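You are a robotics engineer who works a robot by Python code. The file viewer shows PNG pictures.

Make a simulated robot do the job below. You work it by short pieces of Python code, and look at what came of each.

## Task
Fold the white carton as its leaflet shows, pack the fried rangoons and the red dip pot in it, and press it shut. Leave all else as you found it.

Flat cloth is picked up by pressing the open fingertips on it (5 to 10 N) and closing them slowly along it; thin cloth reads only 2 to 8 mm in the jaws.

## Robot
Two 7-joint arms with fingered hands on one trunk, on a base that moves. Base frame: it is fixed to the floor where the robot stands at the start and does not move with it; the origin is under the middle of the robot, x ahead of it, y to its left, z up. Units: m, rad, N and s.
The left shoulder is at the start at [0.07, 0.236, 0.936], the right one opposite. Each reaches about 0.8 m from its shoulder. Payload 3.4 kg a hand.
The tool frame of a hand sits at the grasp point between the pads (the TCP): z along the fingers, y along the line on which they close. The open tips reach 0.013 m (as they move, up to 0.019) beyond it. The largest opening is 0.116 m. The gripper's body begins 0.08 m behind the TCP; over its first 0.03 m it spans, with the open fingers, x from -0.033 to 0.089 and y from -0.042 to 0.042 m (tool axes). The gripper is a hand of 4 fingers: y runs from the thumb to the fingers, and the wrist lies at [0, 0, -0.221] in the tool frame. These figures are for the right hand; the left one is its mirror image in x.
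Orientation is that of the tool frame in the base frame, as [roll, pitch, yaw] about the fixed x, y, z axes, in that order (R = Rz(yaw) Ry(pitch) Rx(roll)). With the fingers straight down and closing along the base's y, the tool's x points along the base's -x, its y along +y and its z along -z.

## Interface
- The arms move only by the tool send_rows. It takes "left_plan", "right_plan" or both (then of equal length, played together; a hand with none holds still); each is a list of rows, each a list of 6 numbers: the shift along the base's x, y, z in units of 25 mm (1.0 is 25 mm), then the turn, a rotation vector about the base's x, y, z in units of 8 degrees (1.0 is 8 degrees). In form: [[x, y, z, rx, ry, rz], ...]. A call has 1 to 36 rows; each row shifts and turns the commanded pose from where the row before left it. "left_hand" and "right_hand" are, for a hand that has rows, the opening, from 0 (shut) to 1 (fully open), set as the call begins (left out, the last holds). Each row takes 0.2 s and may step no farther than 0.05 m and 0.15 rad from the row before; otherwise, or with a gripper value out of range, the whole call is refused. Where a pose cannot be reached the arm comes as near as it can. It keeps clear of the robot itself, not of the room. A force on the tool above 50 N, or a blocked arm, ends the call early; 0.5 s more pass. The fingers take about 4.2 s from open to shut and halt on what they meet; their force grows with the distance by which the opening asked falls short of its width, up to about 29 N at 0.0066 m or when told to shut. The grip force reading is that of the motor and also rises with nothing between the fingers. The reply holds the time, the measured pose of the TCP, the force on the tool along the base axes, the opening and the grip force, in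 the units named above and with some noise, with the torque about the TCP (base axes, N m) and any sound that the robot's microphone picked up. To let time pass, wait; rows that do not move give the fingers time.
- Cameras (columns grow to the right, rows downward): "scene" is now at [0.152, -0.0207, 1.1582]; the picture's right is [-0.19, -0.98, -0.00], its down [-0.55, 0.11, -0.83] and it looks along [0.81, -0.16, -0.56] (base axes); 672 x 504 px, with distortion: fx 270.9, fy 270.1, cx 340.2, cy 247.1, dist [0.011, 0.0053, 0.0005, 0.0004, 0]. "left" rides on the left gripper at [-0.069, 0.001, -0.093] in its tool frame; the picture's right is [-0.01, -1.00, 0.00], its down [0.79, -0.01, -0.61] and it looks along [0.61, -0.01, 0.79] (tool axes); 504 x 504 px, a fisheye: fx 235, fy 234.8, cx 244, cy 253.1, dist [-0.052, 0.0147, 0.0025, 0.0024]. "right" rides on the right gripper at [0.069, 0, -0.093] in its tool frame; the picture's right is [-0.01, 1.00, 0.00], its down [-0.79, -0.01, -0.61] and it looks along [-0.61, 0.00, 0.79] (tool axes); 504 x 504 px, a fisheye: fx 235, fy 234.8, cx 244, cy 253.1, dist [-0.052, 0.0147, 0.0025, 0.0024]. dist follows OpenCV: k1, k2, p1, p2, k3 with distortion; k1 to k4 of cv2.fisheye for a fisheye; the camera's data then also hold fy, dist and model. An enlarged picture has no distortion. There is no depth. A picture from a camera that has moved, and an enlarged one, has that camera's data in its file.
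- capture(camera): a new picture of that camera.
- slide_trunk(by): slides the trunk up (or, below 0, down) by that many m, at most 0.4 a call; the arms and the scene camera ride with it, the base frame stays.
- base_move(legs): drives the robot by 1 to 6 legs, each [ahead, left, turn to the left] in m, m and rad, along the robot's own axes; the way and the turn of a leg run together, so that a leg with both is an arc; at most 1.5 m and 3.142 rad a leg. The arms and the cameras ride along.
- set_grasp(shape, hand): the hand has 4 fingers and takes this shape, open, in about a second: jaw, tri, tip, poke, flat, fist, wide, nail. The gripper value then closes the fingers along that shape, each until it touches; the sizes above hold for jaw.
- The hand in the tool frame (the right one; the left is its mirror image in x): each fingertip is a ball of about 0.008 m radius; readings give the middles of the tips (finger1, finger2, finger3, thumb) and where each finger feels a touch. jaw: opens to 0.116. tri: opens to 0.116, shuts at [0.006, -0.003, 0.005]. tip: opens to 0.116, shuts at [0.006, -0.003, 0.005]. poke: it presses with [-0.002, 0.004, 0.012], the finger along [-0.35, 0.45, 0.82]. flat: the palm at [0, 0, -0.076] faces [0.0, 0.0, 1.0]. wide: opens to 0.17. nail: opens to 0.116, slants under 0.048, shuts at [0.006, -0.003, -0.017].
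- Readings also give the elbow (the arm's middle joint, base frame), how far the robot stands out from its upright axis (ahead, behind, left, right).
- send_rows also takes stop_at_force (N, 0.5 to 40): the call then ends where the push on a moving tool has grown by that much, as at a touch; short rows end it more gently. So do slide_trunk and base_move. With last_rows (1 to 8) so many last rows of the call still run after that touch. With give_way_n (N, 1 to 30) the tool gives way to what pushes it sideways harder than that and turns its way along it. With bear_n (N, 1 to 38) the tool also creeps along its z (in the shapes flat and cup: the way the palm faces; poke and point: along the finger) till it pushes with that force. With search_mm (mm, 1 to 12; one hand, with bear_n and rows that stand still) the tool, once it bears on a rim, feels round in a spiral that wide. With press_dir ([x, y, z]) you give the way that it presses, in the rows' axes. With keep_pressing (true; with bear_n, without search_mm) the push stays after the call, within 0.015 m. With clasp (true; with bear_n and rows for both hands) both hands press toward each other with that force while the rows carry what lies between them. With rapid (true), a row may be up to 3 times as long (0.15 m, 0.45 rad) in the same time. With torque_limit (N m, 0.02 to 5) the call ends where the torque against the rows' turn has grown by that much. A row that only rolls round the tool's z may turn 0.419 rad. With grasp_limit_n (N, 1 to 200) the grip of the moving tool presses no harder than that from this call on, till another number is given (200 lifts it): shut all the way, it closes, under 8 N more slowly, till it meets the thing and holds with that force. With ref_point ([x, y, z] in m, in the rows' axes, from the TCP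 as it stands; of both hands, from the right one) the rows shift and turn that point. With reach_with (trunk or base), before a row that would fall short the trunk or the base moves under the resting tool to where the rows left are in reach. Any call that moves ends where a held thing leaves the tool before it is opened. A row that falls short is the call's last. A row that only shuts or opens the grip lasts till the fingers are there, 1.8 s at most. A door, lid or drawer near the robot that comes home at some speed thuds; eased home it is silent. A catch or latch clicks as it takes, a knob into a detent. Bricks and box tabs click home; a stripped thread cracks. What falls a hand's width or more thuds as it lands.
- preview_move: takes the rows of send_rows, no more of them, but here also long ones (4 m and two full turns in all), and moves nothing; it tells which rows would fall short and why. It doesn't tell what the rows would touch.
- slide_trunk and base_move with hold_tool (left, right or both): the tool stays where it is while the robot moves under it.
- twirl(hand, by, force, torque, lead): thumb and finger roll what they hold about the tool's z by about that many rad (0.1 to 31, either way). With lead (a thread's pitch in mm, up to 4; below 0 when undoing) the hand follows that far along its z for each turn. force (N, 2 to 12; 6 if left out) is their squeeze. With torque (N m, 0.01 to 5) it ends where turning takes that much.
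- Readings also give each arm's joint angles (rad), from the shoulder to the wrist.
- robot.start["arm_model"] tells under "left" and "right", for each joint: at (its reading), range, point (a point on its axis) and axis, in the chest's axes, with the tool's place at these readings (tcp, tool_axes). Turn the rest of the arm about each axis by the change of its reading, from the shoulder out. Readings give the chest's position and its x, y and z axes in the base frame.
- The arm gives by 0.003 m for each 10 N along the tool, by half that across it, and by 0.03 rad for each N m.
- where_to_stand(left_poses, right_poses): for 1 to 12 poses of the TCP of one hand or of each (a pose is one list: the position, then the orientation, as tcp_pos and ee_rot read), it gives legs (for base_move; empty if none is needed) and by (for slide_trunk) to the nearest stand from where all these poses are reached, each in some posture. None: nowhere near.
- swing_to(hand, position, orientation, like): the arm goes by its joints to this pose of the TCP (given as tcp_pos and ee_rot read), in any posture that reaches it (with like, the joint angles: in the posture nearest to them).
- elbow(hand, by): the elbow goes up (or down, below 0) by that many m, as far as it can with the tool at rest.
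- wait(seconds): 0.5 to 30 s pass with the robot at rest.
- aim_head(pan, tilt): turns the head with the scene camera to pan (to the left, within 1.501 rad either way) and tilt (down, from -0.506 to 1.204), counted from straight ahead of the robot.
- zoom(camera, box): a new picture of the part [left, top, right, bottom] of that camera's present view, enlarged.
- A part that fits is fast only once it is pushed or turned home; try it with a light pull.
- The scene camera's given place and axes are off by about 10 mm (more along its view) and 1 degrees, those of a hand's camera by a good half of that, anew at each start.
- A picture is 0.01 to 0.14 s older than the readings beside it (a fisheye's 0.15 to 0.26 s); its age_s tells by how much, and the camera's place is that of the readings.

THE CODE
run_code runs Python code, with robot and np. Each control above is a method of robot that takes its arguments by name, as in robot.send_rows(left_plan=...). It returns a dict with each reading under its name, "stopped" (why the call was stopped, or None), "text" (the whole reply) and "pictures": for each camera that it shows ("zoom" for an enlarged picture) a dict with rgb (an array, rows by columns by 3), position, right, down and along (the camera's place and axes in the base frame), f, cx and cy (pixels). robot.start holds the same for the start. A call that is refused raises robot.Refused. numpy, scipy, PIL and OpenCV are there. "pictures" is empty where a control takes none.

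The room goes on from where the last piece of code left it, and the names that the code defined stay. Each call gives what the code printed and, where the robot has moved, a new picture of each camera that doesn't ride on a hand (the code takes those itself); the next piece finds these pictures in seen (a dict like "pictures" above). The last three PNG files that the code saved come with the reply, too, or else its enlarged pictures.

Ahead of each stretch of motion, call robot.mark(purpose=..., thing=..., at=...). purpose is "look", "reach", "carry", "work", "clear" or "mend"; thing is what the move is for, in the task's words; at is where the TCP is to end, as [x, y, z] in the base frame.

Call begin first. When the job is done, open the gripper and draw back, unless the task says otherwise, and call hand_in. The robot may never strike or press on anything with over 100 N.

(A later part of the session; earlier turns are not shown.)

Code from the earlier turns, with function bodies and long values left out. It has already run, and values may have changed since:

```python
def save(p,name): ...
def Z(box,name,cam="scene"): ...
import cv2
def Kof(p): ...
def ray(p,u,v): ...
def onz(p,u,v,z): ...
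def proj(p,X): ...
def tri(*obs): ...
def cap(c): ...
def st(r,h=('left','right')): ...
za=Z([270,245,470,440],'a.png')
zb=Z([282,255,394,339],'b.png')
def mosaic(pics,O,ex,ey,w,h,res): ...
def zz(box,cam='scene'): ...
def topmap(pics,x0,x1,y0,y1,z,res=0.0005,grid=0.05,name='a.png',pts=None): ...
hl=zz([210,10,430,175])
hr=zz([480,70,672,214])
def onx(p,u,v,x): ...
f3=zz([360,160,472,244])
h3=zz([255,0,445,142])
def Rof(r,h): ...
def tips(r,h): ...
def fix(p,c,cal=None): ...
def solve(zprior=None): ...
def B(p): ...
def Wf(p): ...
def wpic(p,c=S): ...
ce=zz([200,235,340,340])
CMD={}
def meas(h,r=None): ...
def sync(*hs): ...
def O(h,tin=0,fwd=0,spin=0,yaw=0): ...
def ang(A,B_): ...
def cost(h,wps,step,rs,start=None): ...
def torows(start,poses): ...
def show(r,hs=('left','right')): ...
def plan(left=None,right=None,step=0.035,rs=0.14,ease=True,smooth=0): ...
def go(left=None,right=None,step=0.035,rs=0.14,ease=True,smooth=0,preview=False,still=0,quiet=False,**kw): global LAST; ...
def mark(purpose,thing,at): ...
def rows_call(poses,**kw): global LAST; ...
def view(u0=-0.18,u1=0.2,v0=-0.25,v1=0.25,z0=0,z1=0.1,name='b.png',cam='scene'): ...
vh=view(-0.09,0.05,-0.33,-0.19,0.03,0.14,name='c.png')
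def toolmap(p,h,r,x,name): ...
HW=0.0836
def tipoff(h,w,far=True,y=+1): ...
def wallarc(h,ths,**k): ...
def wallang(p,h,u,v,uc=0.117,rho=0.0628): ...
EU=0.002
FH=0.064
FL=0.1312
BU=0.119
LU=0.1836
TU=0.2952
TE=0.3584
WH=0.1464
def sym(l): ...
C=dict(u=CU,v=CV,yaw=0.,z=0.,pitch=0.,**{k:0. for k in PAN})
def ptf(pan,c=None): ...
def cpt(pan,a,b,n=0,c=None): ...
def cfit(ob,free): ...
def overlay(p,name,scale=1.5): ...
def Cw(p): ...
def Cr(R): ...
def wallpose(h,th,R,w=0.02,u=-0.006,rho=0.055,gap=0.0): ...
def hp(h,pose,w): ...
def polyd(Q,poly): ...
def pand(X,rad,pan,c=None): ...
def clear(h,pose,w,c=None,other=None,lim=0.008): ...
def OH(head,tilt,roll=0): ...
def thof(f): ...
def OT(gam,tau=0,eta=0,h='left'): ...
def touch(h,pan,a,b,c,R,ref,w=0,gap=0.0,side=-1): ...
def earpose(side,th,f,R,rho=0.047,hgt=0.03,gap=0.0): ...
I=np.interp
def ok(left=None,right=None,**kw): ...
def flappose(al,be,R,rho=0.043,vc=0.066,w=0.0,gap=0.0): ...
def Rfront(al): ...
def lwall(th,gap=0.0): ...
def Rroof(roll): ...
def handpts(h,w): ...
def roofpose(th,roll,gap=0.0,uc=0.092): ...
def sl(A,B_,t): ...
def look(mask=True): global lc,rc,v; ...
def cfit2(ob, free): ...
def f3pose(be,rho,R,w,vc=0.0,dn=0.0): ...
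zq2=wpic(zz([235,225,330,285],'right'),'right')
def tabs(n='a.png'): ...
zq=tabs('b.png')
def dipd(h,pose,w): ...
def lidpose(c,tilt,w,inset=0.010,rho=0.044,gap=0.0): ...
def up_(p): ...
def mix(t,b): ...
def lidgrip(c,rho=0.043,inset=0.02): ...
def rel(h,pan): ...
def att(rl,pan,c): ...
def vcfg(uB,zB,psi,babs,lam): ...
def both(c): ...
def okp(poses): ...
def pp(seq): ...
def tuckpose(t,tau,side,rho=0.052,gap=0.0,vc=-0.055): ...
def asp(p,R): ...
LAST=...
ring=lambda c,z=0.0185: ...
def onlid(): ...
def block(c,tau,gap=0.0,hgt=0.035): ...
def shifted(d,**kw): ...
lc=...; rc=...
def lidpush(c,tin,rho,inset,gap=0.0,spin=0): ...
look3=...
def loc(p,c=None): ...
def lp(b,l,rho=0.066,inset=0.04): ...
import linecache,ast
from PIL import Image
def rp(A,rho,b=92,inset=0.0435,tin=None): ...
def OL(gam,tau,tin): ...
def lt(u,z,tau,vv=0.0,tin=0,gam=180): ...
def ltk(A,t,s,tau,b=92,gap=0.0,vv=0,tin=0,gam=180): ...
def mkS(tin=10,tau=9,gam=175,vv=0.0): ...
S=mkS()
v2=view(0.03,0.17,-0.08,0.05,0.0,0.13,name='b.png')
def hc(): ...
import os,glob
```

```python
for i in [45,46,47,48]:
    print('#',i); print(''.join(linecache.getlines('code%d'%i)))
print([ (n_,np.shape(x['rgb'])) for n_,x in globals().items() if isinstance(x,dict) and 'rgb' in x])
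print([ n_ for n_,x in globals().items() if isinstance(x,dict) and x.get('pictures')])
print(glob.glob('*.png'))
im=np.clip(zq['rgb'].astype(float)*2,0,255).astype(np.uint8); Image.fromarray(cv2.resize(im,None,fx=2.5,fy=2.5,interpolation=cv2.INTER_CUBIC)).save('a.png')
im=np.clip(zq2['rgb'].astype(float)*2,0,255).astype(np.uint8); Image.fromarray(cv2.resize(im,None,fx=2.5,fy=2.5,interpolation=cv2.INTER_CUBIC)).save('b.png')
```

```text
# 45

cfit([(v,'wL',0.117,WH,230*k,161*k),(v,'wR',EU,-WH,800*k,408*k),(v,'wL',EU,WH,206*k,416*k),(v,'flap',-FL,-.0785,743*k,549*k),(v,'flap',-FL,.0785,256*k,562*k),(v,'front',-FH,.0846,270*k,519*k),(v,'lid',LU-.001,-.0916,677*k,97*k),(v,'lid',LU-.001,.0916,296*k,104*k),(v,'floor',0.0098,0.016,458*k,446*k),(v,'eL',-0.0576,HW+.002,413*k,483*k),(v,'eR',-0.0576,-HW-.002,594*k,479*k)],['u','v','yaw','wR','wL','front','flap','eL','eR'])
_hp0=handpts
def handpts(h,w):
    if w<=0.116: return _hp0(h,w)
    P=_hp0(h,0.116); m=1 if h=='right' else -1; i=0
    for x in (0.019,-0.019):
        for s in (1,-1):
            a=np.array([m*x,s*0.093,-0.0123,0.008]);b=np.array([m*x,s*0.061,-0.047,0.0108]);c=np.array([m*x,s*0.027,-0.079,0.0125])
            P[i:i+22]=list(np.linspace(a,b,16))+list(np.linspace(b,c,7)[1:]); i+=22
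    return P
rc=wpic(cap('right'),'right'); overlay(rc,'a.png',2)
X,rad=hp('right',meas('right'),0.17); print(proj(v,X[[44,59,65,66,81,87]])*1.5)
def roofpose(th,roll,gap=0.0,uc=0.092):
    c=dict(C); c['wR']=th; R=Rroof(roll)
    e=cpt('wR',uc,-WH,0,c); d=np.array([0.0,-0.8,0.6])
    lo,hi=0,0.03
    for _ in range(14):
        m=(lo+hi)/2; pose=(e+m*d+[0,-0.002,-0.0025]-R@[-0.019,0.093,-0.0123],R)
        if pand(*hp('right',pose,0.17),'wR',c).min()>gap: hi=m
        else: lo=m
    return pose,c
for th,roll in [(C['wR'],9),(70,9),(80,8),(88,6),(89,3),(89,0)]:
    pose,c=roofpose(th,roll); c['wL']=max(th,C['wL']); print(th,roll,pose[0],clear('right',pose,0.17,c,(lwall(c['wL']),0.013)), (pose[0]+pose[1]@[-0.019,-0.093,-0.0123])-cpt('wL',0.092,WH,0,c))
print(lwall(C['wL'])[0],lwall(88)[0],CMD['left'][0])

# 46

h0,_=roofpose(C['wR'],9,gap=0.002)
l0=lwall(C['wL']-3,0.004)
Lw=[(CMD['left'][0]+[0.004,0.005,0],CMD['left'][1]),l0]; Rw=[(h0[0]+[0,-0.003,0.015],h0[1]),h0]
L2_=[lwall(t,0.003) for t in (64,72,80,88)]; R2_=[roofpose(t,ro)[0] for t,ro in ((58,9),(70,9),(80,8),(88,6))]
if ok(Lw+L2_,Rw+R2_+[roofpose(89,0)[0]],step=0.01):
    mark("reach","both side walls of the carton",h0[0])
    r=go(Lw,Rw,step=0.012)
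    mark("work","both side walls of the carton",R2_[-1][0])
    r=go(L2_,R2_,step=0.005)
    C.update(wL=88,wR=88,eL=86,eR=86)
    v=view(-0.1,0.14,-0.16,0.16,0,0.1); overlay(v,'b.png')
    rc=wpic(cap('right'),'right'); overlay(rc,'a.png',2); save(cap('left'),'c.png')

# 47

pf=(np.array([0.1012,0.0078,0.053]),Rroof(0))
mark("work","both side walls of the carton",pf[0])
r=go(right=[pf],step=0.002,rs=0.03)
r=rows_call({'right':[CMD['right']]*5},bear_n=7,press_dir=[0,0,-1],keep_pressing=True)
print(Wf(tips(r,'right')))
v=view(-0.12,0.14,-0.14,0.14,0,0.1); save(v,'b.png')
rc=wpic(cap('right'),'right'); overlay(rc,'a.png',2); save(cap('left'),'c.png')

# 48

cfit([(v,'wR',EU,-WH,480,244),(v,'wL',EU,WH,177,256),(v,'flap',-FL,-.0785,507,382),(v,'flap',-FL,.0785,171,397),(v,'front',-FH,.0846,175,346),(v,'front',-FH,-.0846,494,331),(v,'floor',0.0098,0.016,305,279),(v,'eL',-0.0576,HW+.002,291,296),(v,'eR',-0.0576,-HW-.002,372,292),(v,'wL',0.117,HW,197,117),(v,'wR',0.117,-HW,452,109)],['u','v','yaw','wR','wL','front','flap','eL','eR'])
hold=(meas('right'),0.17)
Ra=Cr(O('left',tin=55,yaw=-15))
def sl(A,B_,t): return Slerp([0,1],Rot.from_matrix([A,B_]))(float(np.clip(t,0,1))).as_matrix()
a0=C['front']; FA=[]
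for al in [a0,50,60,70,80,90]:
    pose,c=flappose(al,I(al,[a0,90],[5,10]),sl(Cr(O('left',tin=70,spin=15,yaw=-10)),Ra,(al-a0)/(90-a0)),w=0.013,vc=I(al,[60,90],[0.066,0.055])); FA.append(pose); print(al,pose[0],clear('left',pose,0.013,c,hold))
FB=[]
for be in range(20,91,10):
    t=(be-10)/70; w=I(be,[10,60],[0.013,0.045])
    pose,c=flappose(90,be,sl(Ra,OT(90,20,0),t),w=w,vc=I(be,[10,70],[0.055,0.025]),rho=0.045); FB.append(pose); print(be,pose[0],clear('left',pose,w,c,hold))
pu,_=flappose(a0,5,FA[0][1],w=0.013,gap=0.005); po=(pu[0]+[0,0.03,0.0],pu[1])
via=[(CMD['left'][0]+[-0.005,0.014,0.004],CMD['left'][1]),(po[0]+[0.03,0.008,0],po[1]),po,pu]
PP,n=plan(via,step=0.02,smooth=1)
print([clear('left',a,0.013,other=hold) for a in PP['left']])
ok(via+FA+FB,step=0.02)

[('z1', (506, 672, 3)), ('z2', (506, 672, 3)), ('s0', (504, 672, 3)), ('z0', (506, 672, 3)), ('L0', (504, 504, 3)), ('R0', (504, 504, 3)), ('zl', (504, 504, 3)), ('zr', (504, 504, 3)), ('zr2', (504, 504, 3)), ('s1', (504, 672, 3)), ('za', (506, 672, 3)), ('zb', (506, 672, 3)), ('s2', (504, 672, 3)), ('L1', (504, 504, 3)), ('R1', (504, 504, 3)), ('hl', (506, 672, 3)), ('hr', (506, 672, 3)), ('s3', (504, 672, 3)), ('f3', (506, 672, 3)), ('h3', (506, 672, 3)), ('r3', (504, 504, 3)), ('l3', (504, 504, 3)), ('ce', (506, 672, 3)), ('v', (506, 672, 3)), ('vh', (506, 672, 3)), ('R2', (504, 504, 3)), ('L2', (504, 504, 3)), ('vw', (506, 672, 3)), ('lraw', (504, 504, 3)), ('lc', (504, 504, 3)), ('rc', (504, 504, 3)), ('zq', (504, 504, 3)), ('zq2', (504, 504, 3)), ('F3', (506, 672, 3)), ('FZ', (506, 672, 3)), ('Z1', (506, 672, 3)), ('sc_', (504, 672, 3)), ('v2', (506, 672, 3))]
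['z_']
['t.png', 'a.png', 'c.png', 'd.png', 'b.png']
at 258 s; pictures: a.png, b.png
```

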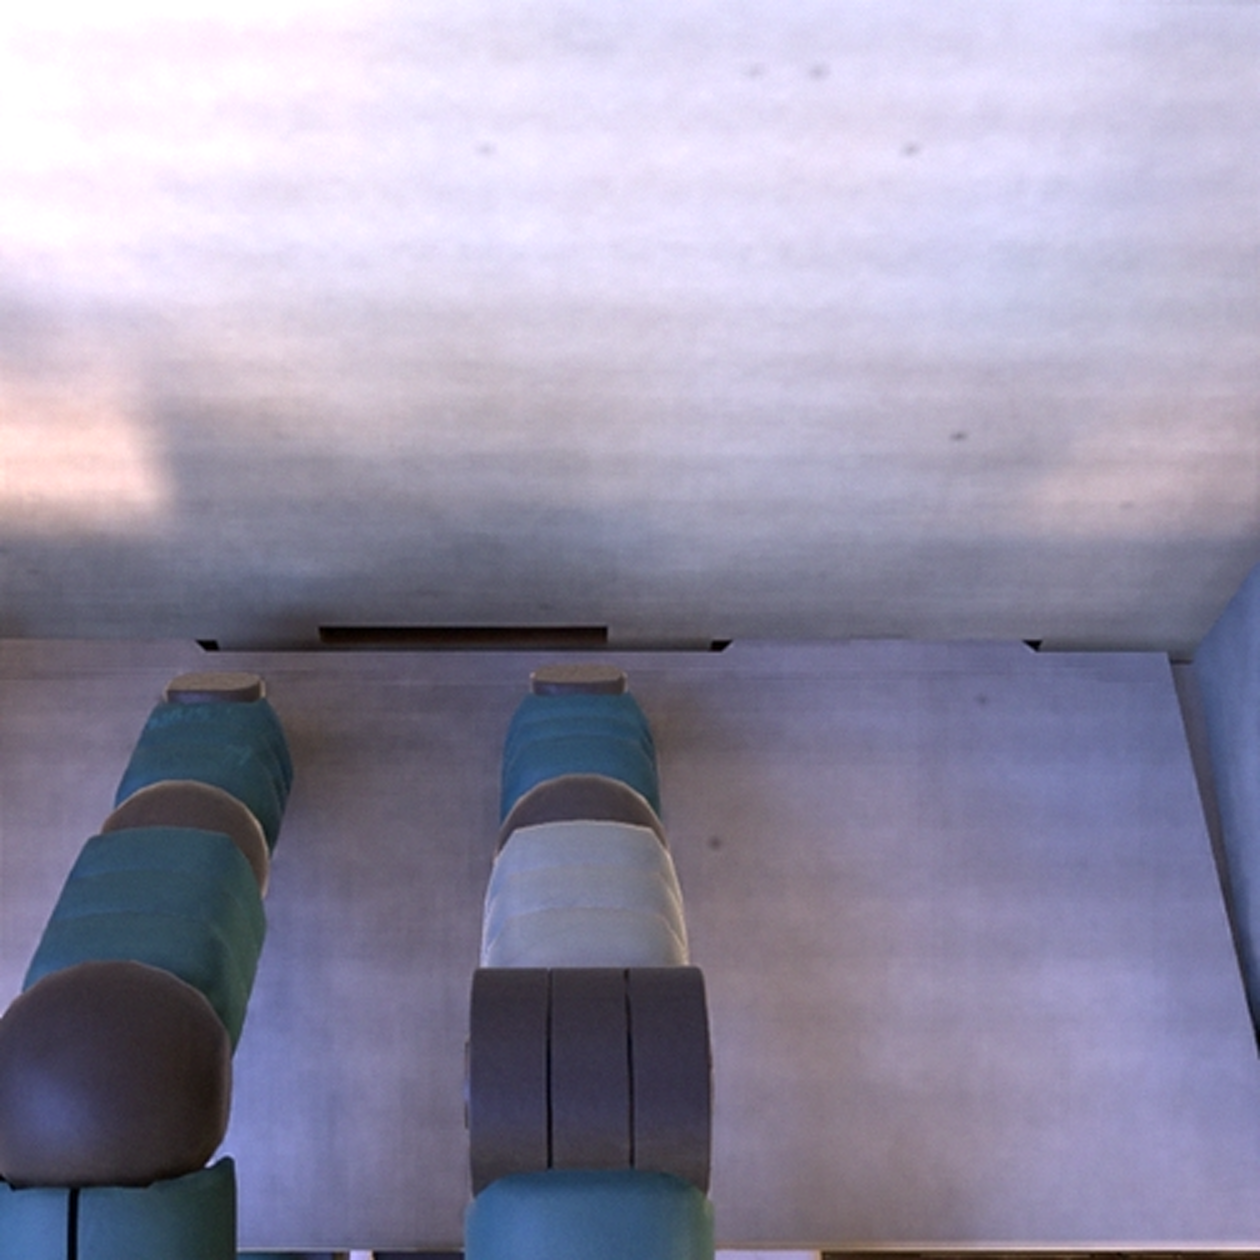

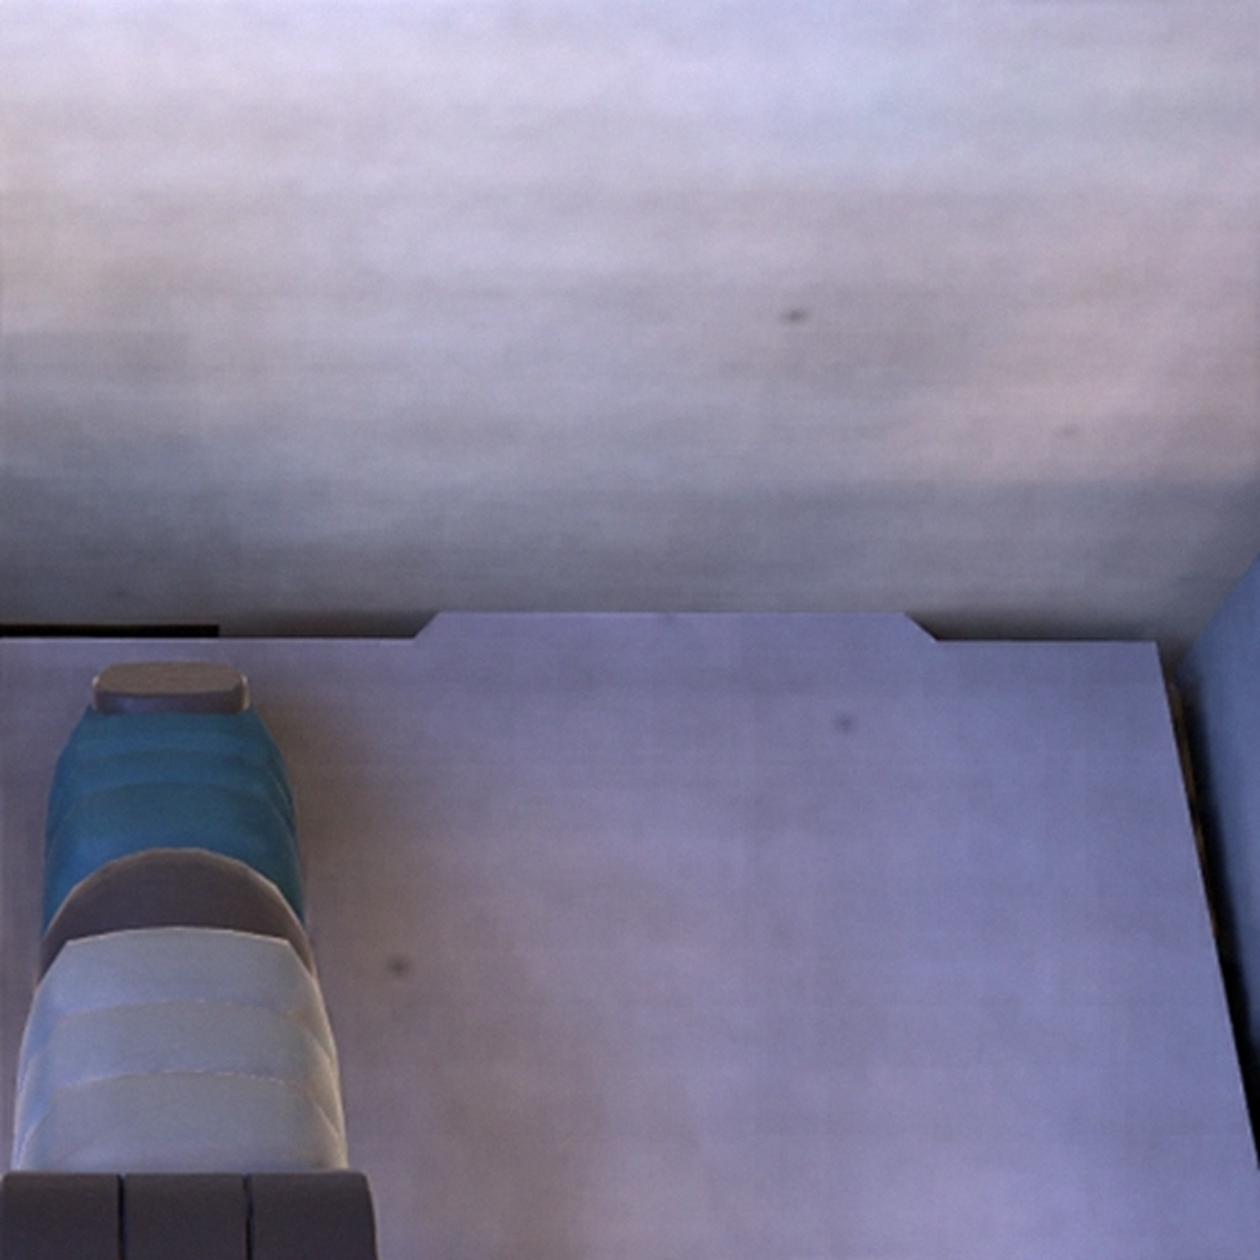

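```python
look3()
ob=[(v2,'flap',-FL,-.0785,406,272),(v2,'front',-FH,-.0846,400,436),(v2,'front',0,-.0846,389,487),(v2,'lid',TU,-.0916,460,220),(v2,'tuck',TE,-.064,359,321),(v2,'wR',EU,-WH,416,427),(v2,'wR',EU,-HW,404,470),
(lc,'front',-FH,-.0846,241/2,384/2),(lc,'front',-FH,.0846,790/2,410/2),(lc,'front',0,-.0846,316/2,293/2),(lc,'front',0,.0846,727/2,297/2),(lc,'wL',0.025,0.1548,772/2,458/2),(lc,'wL',0.042,0.1548,756/2,511/2),
(rc,'lid',LU,0.0916,338/2,294/2),(rc,'lid',LU,-0.0916,728/2,420/2),(rc,'lid',TU,-0.0916,501/2,783/2),(rc,'floor',BU,HW,444/2,263/2),(rc,'floor',BU,-HW,752/2,347/2),(rc,'wL',0.117,WH,344/2,287/2)]
C.update(front=80,flap=45,spine=45,back=98,lid=36,wL=85,wR=85)
cfit2(ob,['u','v','yaw','front','flap','wL','wR','back','lid','tuck'])
overlay(v2,'b.png'); overlay(rc,'a.png',2); overlay(lc,'c.png',2)
print('tuck tip',loc(cpt('tuck',TE,0)),'flap tip',loc(cpt('flap',-FL,0)))
print(clear('left',meas('left'),0,lim=0.03),clear('right',meas('right'),0)); onlid()
```

```text
{'u': 0.0528, 'v': 0.0432, 'yaw': -9.1829, 'front': 87.1493, 'flap': 51.9074, 'wL': 85.2285, 'wR': 85.8265, 'back': 95.7093, 'lid': 35.9966, 'tuck': 127.8269} res [  1.1   0.2   4.6   0.3   5.1  -2.5   1.3   0.   -0.1  -0.    0.4  -2.4 -11.9   8.9  -0.3   2.8  -2.5  -4.   -0.7   2.2   0.8   1.4   0.5  12.3
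  -0.3   0.7   0.7   2.4  -3.2  -1.6  -0.2  -1.6   0.6   2.7  -0.9  -0.5   0.2   1.7]
tuck tip [ 0.0268 -0.      0.0864] flap tip [0.0618 0.     0.0559]
{'front': (17.9, 22), 'spine': (17.1, 22), 'flap': (17.1, 22), 'lid': (17.0, 82), 'tuck': (-1.0, 66)} {'lid': (-1.4, 44)}
tips on lid [[ 0.0343  0.0416 -0.0368]
 [ 0.0598  0.0393 -0.0088]
 [ 0.067   0.0504 -0.0143]
 [ 0.0416  0.0514 -0.042 ]]
at 258 s; pictures: b.png, a.png, c.png
```

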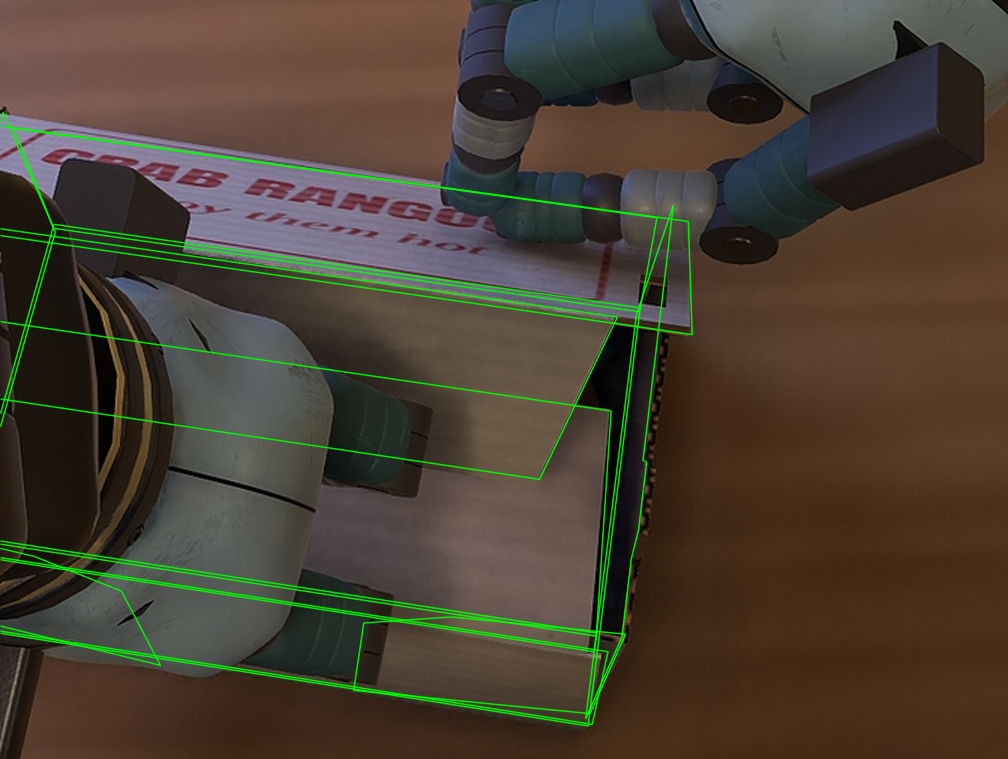

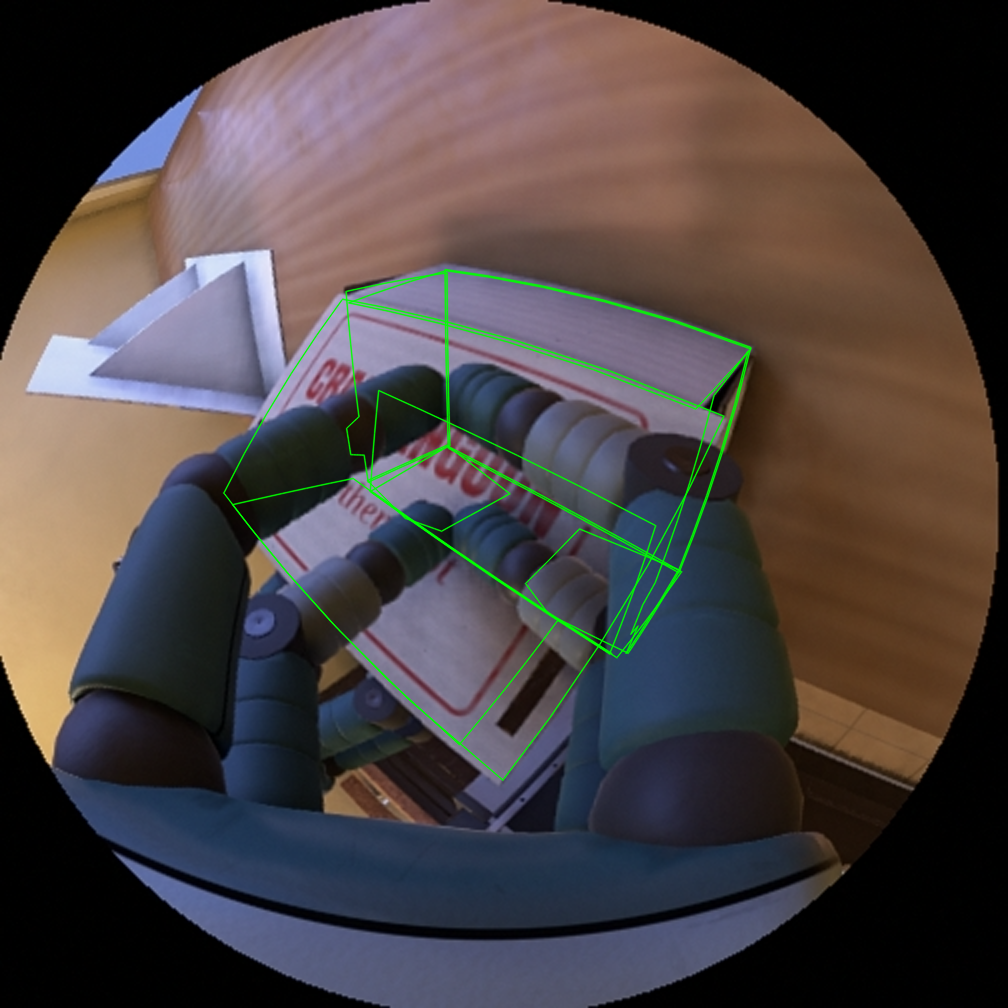

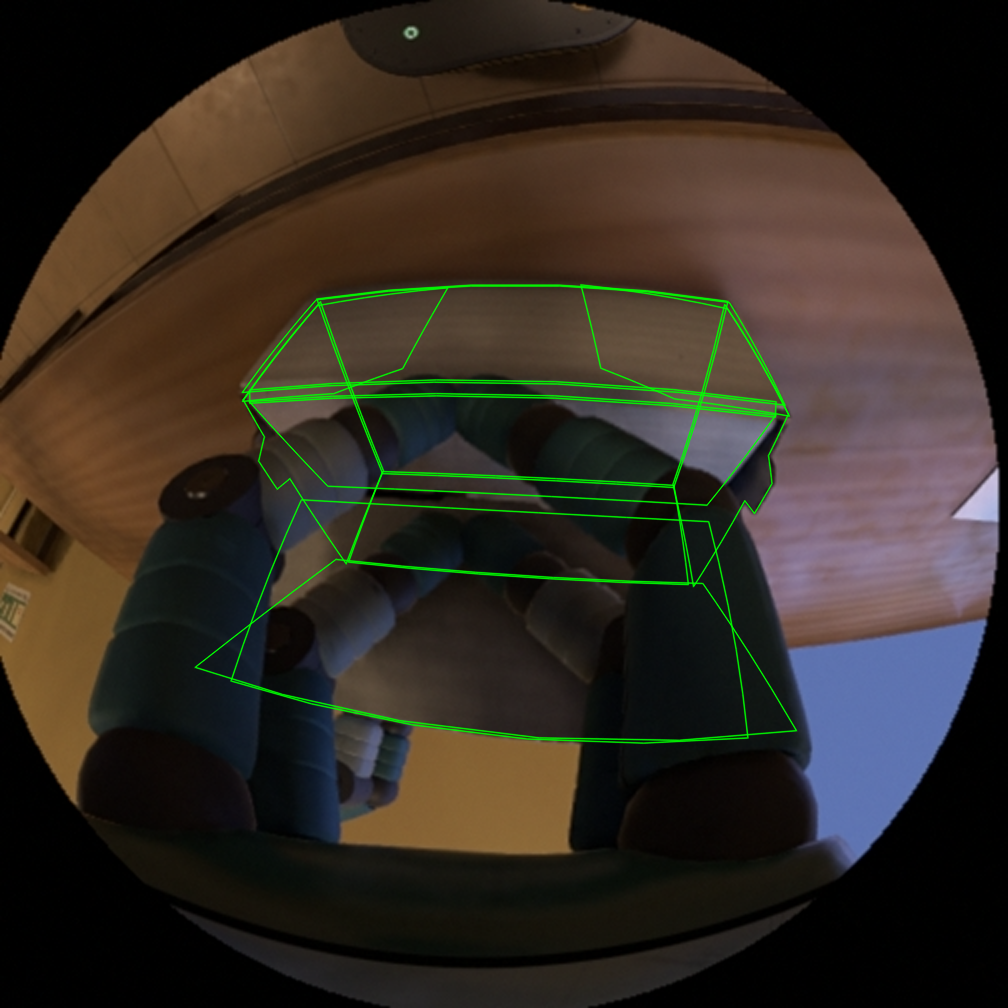

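```python
print(list(robot.start.keys()))
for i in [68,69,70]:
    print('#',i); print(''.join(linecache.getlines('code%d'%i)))
Image.fromarray(np.vstack([np.hstack([za['rgb'],zb['rgb']]),np.hstack([hl['rgb'],hr['rgb']])]).astype('uint8')).save('a.png')
Image.fromarray(np.vstack([np.hstack([f3['rgb'],h3['rgb']]),np.hstack([ce['rgb'],vh['rgb']])]).astype('uint8')).save('b.png')
v3=view(0.05,0.12,-0.065,-0.01,0.04,0.075,name=None); Image.fromarray(cv2.resize((255*(v3['rgb']/255.)**0.55).astype('uint8'),None,fx=1.5,fy=1.5)).save('c.png')
```

```text
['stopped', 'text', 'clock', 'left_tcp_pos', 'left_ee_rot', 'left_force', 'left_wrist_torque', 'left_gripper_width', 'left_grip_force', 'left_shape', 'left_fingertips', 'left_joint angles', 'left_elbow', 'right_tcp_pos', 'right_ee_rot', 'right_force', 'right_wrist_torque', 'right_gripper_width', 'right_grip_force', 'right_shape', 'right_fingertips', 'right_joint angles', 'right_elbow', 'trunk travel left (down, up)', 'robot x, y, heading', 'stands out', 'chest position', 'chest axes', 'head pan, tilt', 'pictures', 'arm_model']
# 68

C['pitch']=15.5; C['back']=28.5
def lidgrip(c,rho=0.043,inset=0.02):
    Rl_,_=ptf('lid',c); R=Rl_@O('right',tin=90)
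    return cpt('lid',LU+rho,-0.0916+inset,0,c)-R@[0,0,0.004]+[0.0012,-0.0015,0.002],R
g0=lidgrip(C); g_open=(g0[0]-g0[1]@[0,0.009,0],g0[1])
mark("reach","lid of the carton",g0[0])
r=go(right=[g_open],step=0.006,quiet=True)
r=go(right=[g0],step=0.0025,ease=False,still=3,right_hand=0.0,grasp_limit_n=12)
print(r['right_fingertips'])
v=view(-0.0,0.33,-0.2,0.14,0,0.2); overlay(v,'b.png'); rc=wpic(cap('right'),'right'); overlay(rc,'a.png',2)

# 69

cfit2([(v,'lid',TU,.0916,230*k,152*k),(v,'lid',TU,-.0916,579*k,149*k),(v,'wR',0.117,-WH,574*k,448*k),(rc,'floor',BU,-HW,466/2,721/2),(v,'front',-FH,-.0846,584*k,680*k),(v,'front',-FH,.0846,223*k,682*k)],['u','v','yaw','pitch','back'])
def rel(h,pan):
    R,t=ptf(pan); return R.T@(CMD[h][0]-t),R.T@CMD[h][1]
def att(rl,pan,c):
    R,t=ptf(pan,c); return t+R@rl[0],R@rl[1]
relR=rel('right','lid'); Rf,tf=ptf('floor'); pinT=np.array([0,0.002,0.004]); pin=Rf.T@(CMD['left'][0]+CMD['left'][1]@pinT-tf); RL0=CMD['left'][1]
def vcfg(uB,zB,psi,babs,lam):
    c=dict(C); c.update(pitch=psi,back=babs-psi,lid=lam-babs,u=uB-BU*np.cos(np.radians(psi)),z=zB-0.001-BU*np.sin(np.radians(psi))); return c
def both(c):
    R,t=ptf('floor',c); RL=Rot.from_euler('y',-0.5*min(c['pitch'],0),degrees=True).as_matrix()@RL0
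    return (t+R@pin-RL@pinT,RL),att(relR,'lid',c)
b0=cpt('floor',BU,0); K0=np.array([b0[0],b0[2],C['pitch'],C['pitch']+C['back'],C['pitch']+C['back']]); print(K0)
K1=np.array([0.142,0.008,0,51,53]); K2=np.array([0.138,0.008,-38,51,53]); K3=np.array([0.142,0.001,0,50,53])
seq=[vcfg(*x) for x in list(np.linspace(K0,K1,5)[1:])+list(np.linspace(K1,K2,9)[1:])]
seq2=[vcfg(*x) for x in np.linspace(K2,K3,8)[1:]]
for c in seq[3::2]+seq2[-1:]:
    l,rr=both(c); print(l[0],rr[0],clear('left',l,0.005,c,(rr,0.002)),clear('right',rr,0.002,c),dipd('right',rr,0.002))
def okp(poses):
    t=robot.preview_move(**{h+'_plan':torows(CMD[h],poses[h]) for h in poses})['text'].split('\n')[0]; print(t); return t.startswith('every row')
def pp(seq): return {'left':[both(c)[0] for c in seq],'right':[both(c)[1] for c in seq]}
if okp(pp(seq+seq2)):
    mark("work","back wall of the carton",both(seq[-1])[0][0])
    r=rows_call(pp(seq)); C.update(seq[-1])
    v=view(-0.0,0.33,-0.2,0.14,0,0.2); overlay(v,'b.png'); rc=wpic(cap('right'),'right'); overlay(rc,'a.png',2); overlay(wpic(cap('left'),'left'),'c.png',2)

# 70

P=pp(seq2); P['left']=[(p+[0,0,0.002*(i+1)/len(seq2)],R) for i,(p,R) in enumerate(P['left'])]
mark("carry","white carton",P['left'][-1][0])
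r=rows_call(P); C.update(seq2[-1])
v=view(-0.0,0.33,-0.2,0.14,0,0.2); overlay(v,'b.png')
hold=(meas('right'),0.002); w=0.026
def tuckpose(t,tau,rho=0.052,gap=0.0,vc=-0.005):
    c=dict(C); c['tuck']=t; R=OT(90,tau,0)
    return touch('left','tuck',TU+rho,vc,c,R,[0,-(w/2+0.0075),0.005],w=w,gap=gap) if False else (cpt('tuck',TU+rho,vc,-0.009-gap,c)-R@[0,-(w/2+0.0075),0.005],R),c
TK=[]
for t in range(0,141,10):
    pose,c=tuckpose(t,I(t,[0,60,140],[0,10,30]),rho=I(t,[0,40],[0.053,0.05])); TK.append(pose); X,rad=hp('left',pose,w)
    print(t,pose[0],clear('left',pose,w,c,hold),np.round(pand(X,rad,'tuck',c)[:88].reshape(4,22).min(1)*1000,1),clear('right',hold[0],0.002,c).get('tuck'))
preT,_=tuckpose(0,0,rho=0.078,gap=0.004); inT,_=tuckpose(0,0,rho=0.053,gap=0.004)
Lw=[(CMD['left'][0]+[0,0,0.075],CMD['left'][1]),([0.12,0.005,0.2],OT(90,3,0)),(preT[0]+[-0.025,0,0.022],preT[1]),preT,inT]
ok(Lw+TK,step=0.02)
at 258 s; pictures: a.png, b.png, c.png
```

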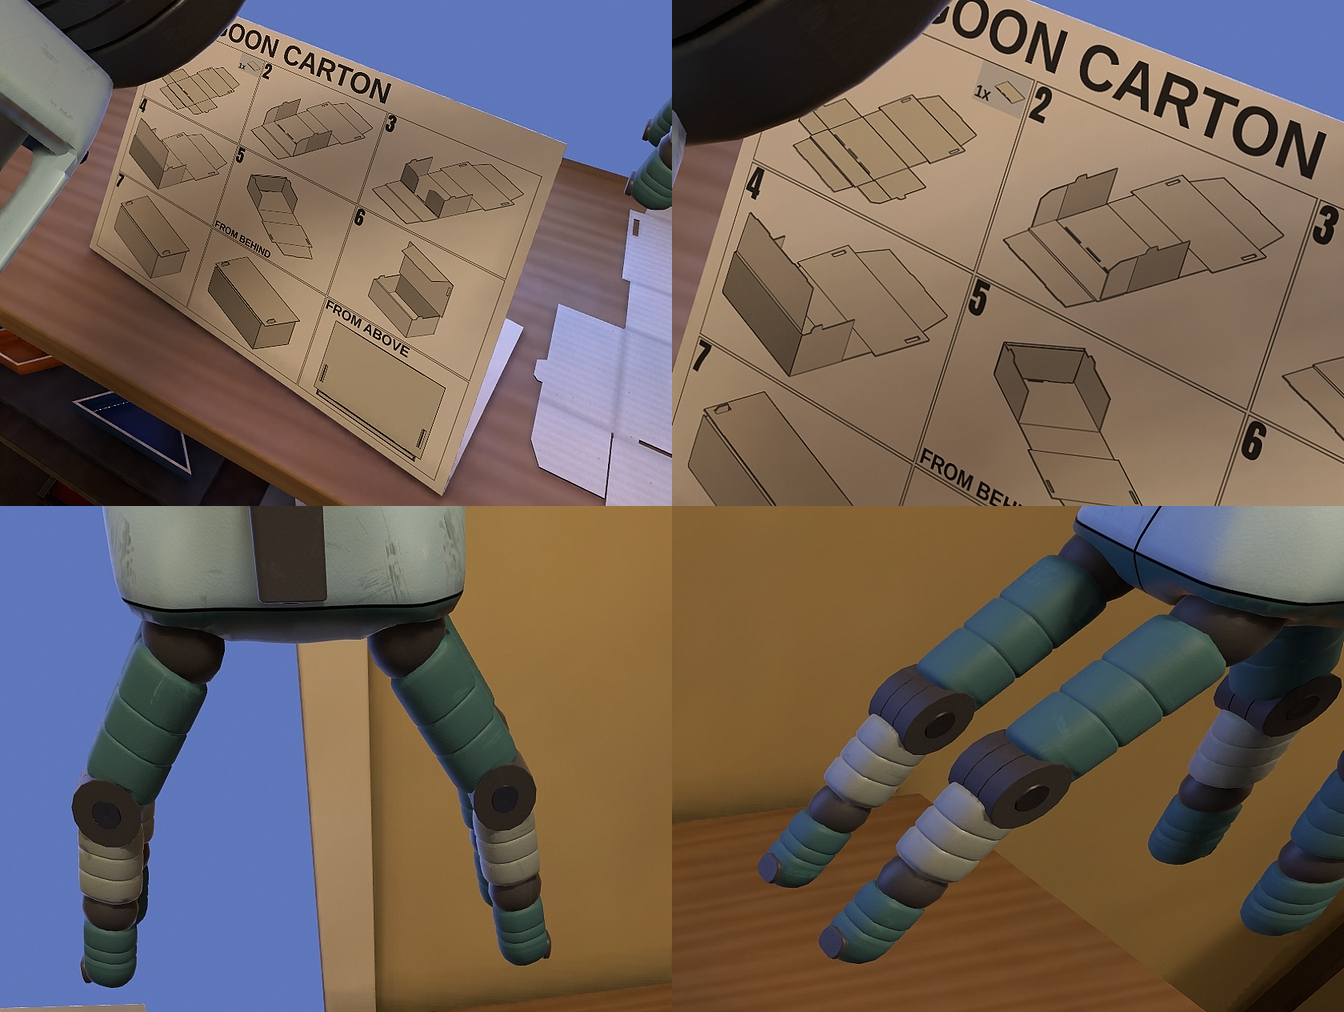

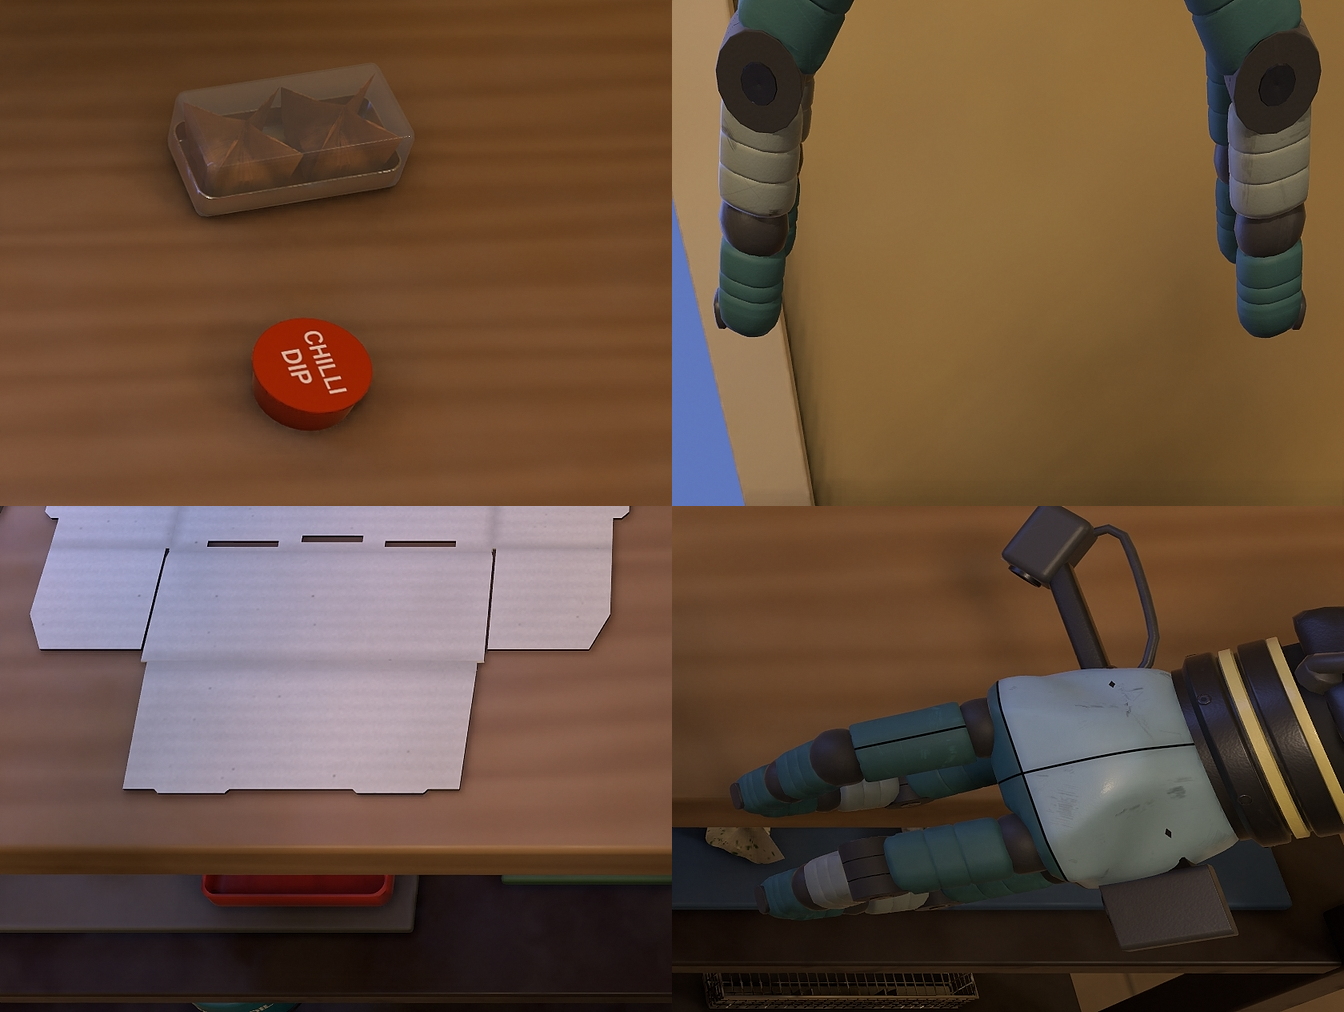

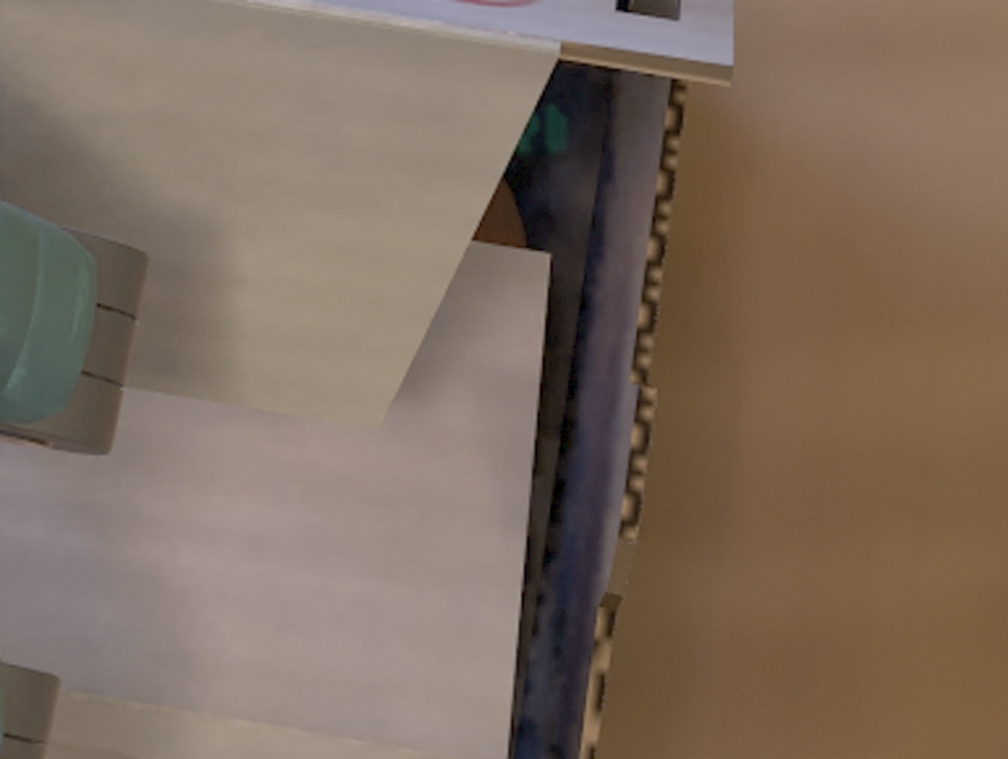

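```python
C.update(v=0.0425)
C0=dict(C)
def lpose(uc,z,tau,gam=90,tin=0,vv=0.0):
    Rf,t=ptf('floor'); return t+Rf@[uc,vv,z-0.001],OL(gam,tau,tin)
print(loc(CMD['left'][0]))
st=[(94,33,100),(90,29,75),(84,26,68),(76,25,68),(68,25,68),(64,25,68)]
Rr=[rp(b+l,0.06,b=b,inset=0.038,tin=I(b+l,[90,132],[52,42])) for b,l,t in st]
Ll=[lpose(-0.018,0.103,15,175,10,-0.002),lpose(-0.033,0.103,12,172,9),lpose(-0.032,0.102,10,158,7),lpose(-0.02,0.1,8,135,4),lpose(-0.005,0.098,7,110,2),lpose(0.004,0.095,6,90,0)]
for (b,l,t),Lp,Rp,w_ in zip(st,Ll,Rr,[0.01,0.02,0.035,0.05,0.05,0.05]):
    c=dict(C,back=b,lid=l,tuck=t); print(np.round(Rp[0],3),clear('left',Lp,w_,c,other=(Rp,0),lim=0.02),clear('left',Lp,w_,dict(c,back=88,lid=28,tuck=70),lim=0.02).get('tuck'))
ok(Ll,Rr,step=0.01)
```

```text
[-0.0016 -0.0014  0.1024]
[ 0.148 -0.025  0.128] {'tuck': (-7.0, 69)} (7.1, 84)
[ 0.16  -0.027  0.131] {'tuck': (9.1, 82)} (17.2, 83)
[ 0.176 -0.031  0.133] {} (6.8, 83)
[ 0.195 -0.036  0.131] {'spine': (18.8, 22), 'flap': (18.8, 22)} (-9.5, 84)
[ 0.212 -0.039  0.127] {} (-12.6, 84)
[ 0.222 -0.041  0.124] {} (-10.8, 85)
15 every row is in reach
at 258 s; pictures: scene
```

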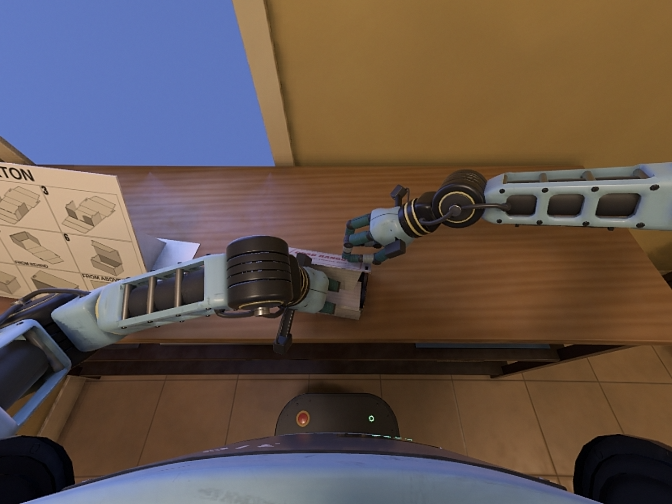

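```python
mark('mend','carton lid, let up again',Rr[3][0])
r=go(Ll[:3],Rr[:4],step=0.007,rs=0.08,smooth=1,left_hand=0.05/0.116)
C.update(back=76,lid=25,tuck=68)
look3()
```

```text
t 261.5 stop: None
  left p [0.024  0.0485 0.1019] err [ 0.0029  0.0008 -0.0001] 0.002 F [-1.  -0.4  0.5] w 0.0508 g 0.1 q [ 0.75  0.56 -1.22  2.39 -2.32  1.79  2.56]
  right p [ 0.1945 -0.0341  0.1296] err [-0.0004  0.0014 -0.0018] 0.004 F [-0.2  0.7 -0.5] w 0.0012 g 3.0 q [ 1.51  0.9  -1.87  1.86 -1.04  0.53 -0.89]
    left joints allow a turn about the tool's z of [6.109, -0.698]
    right joints allow a turn about the tool's z of [4.887, -2.269]
at 262 s; pictures: scene, b.png, a.png, c.png
```

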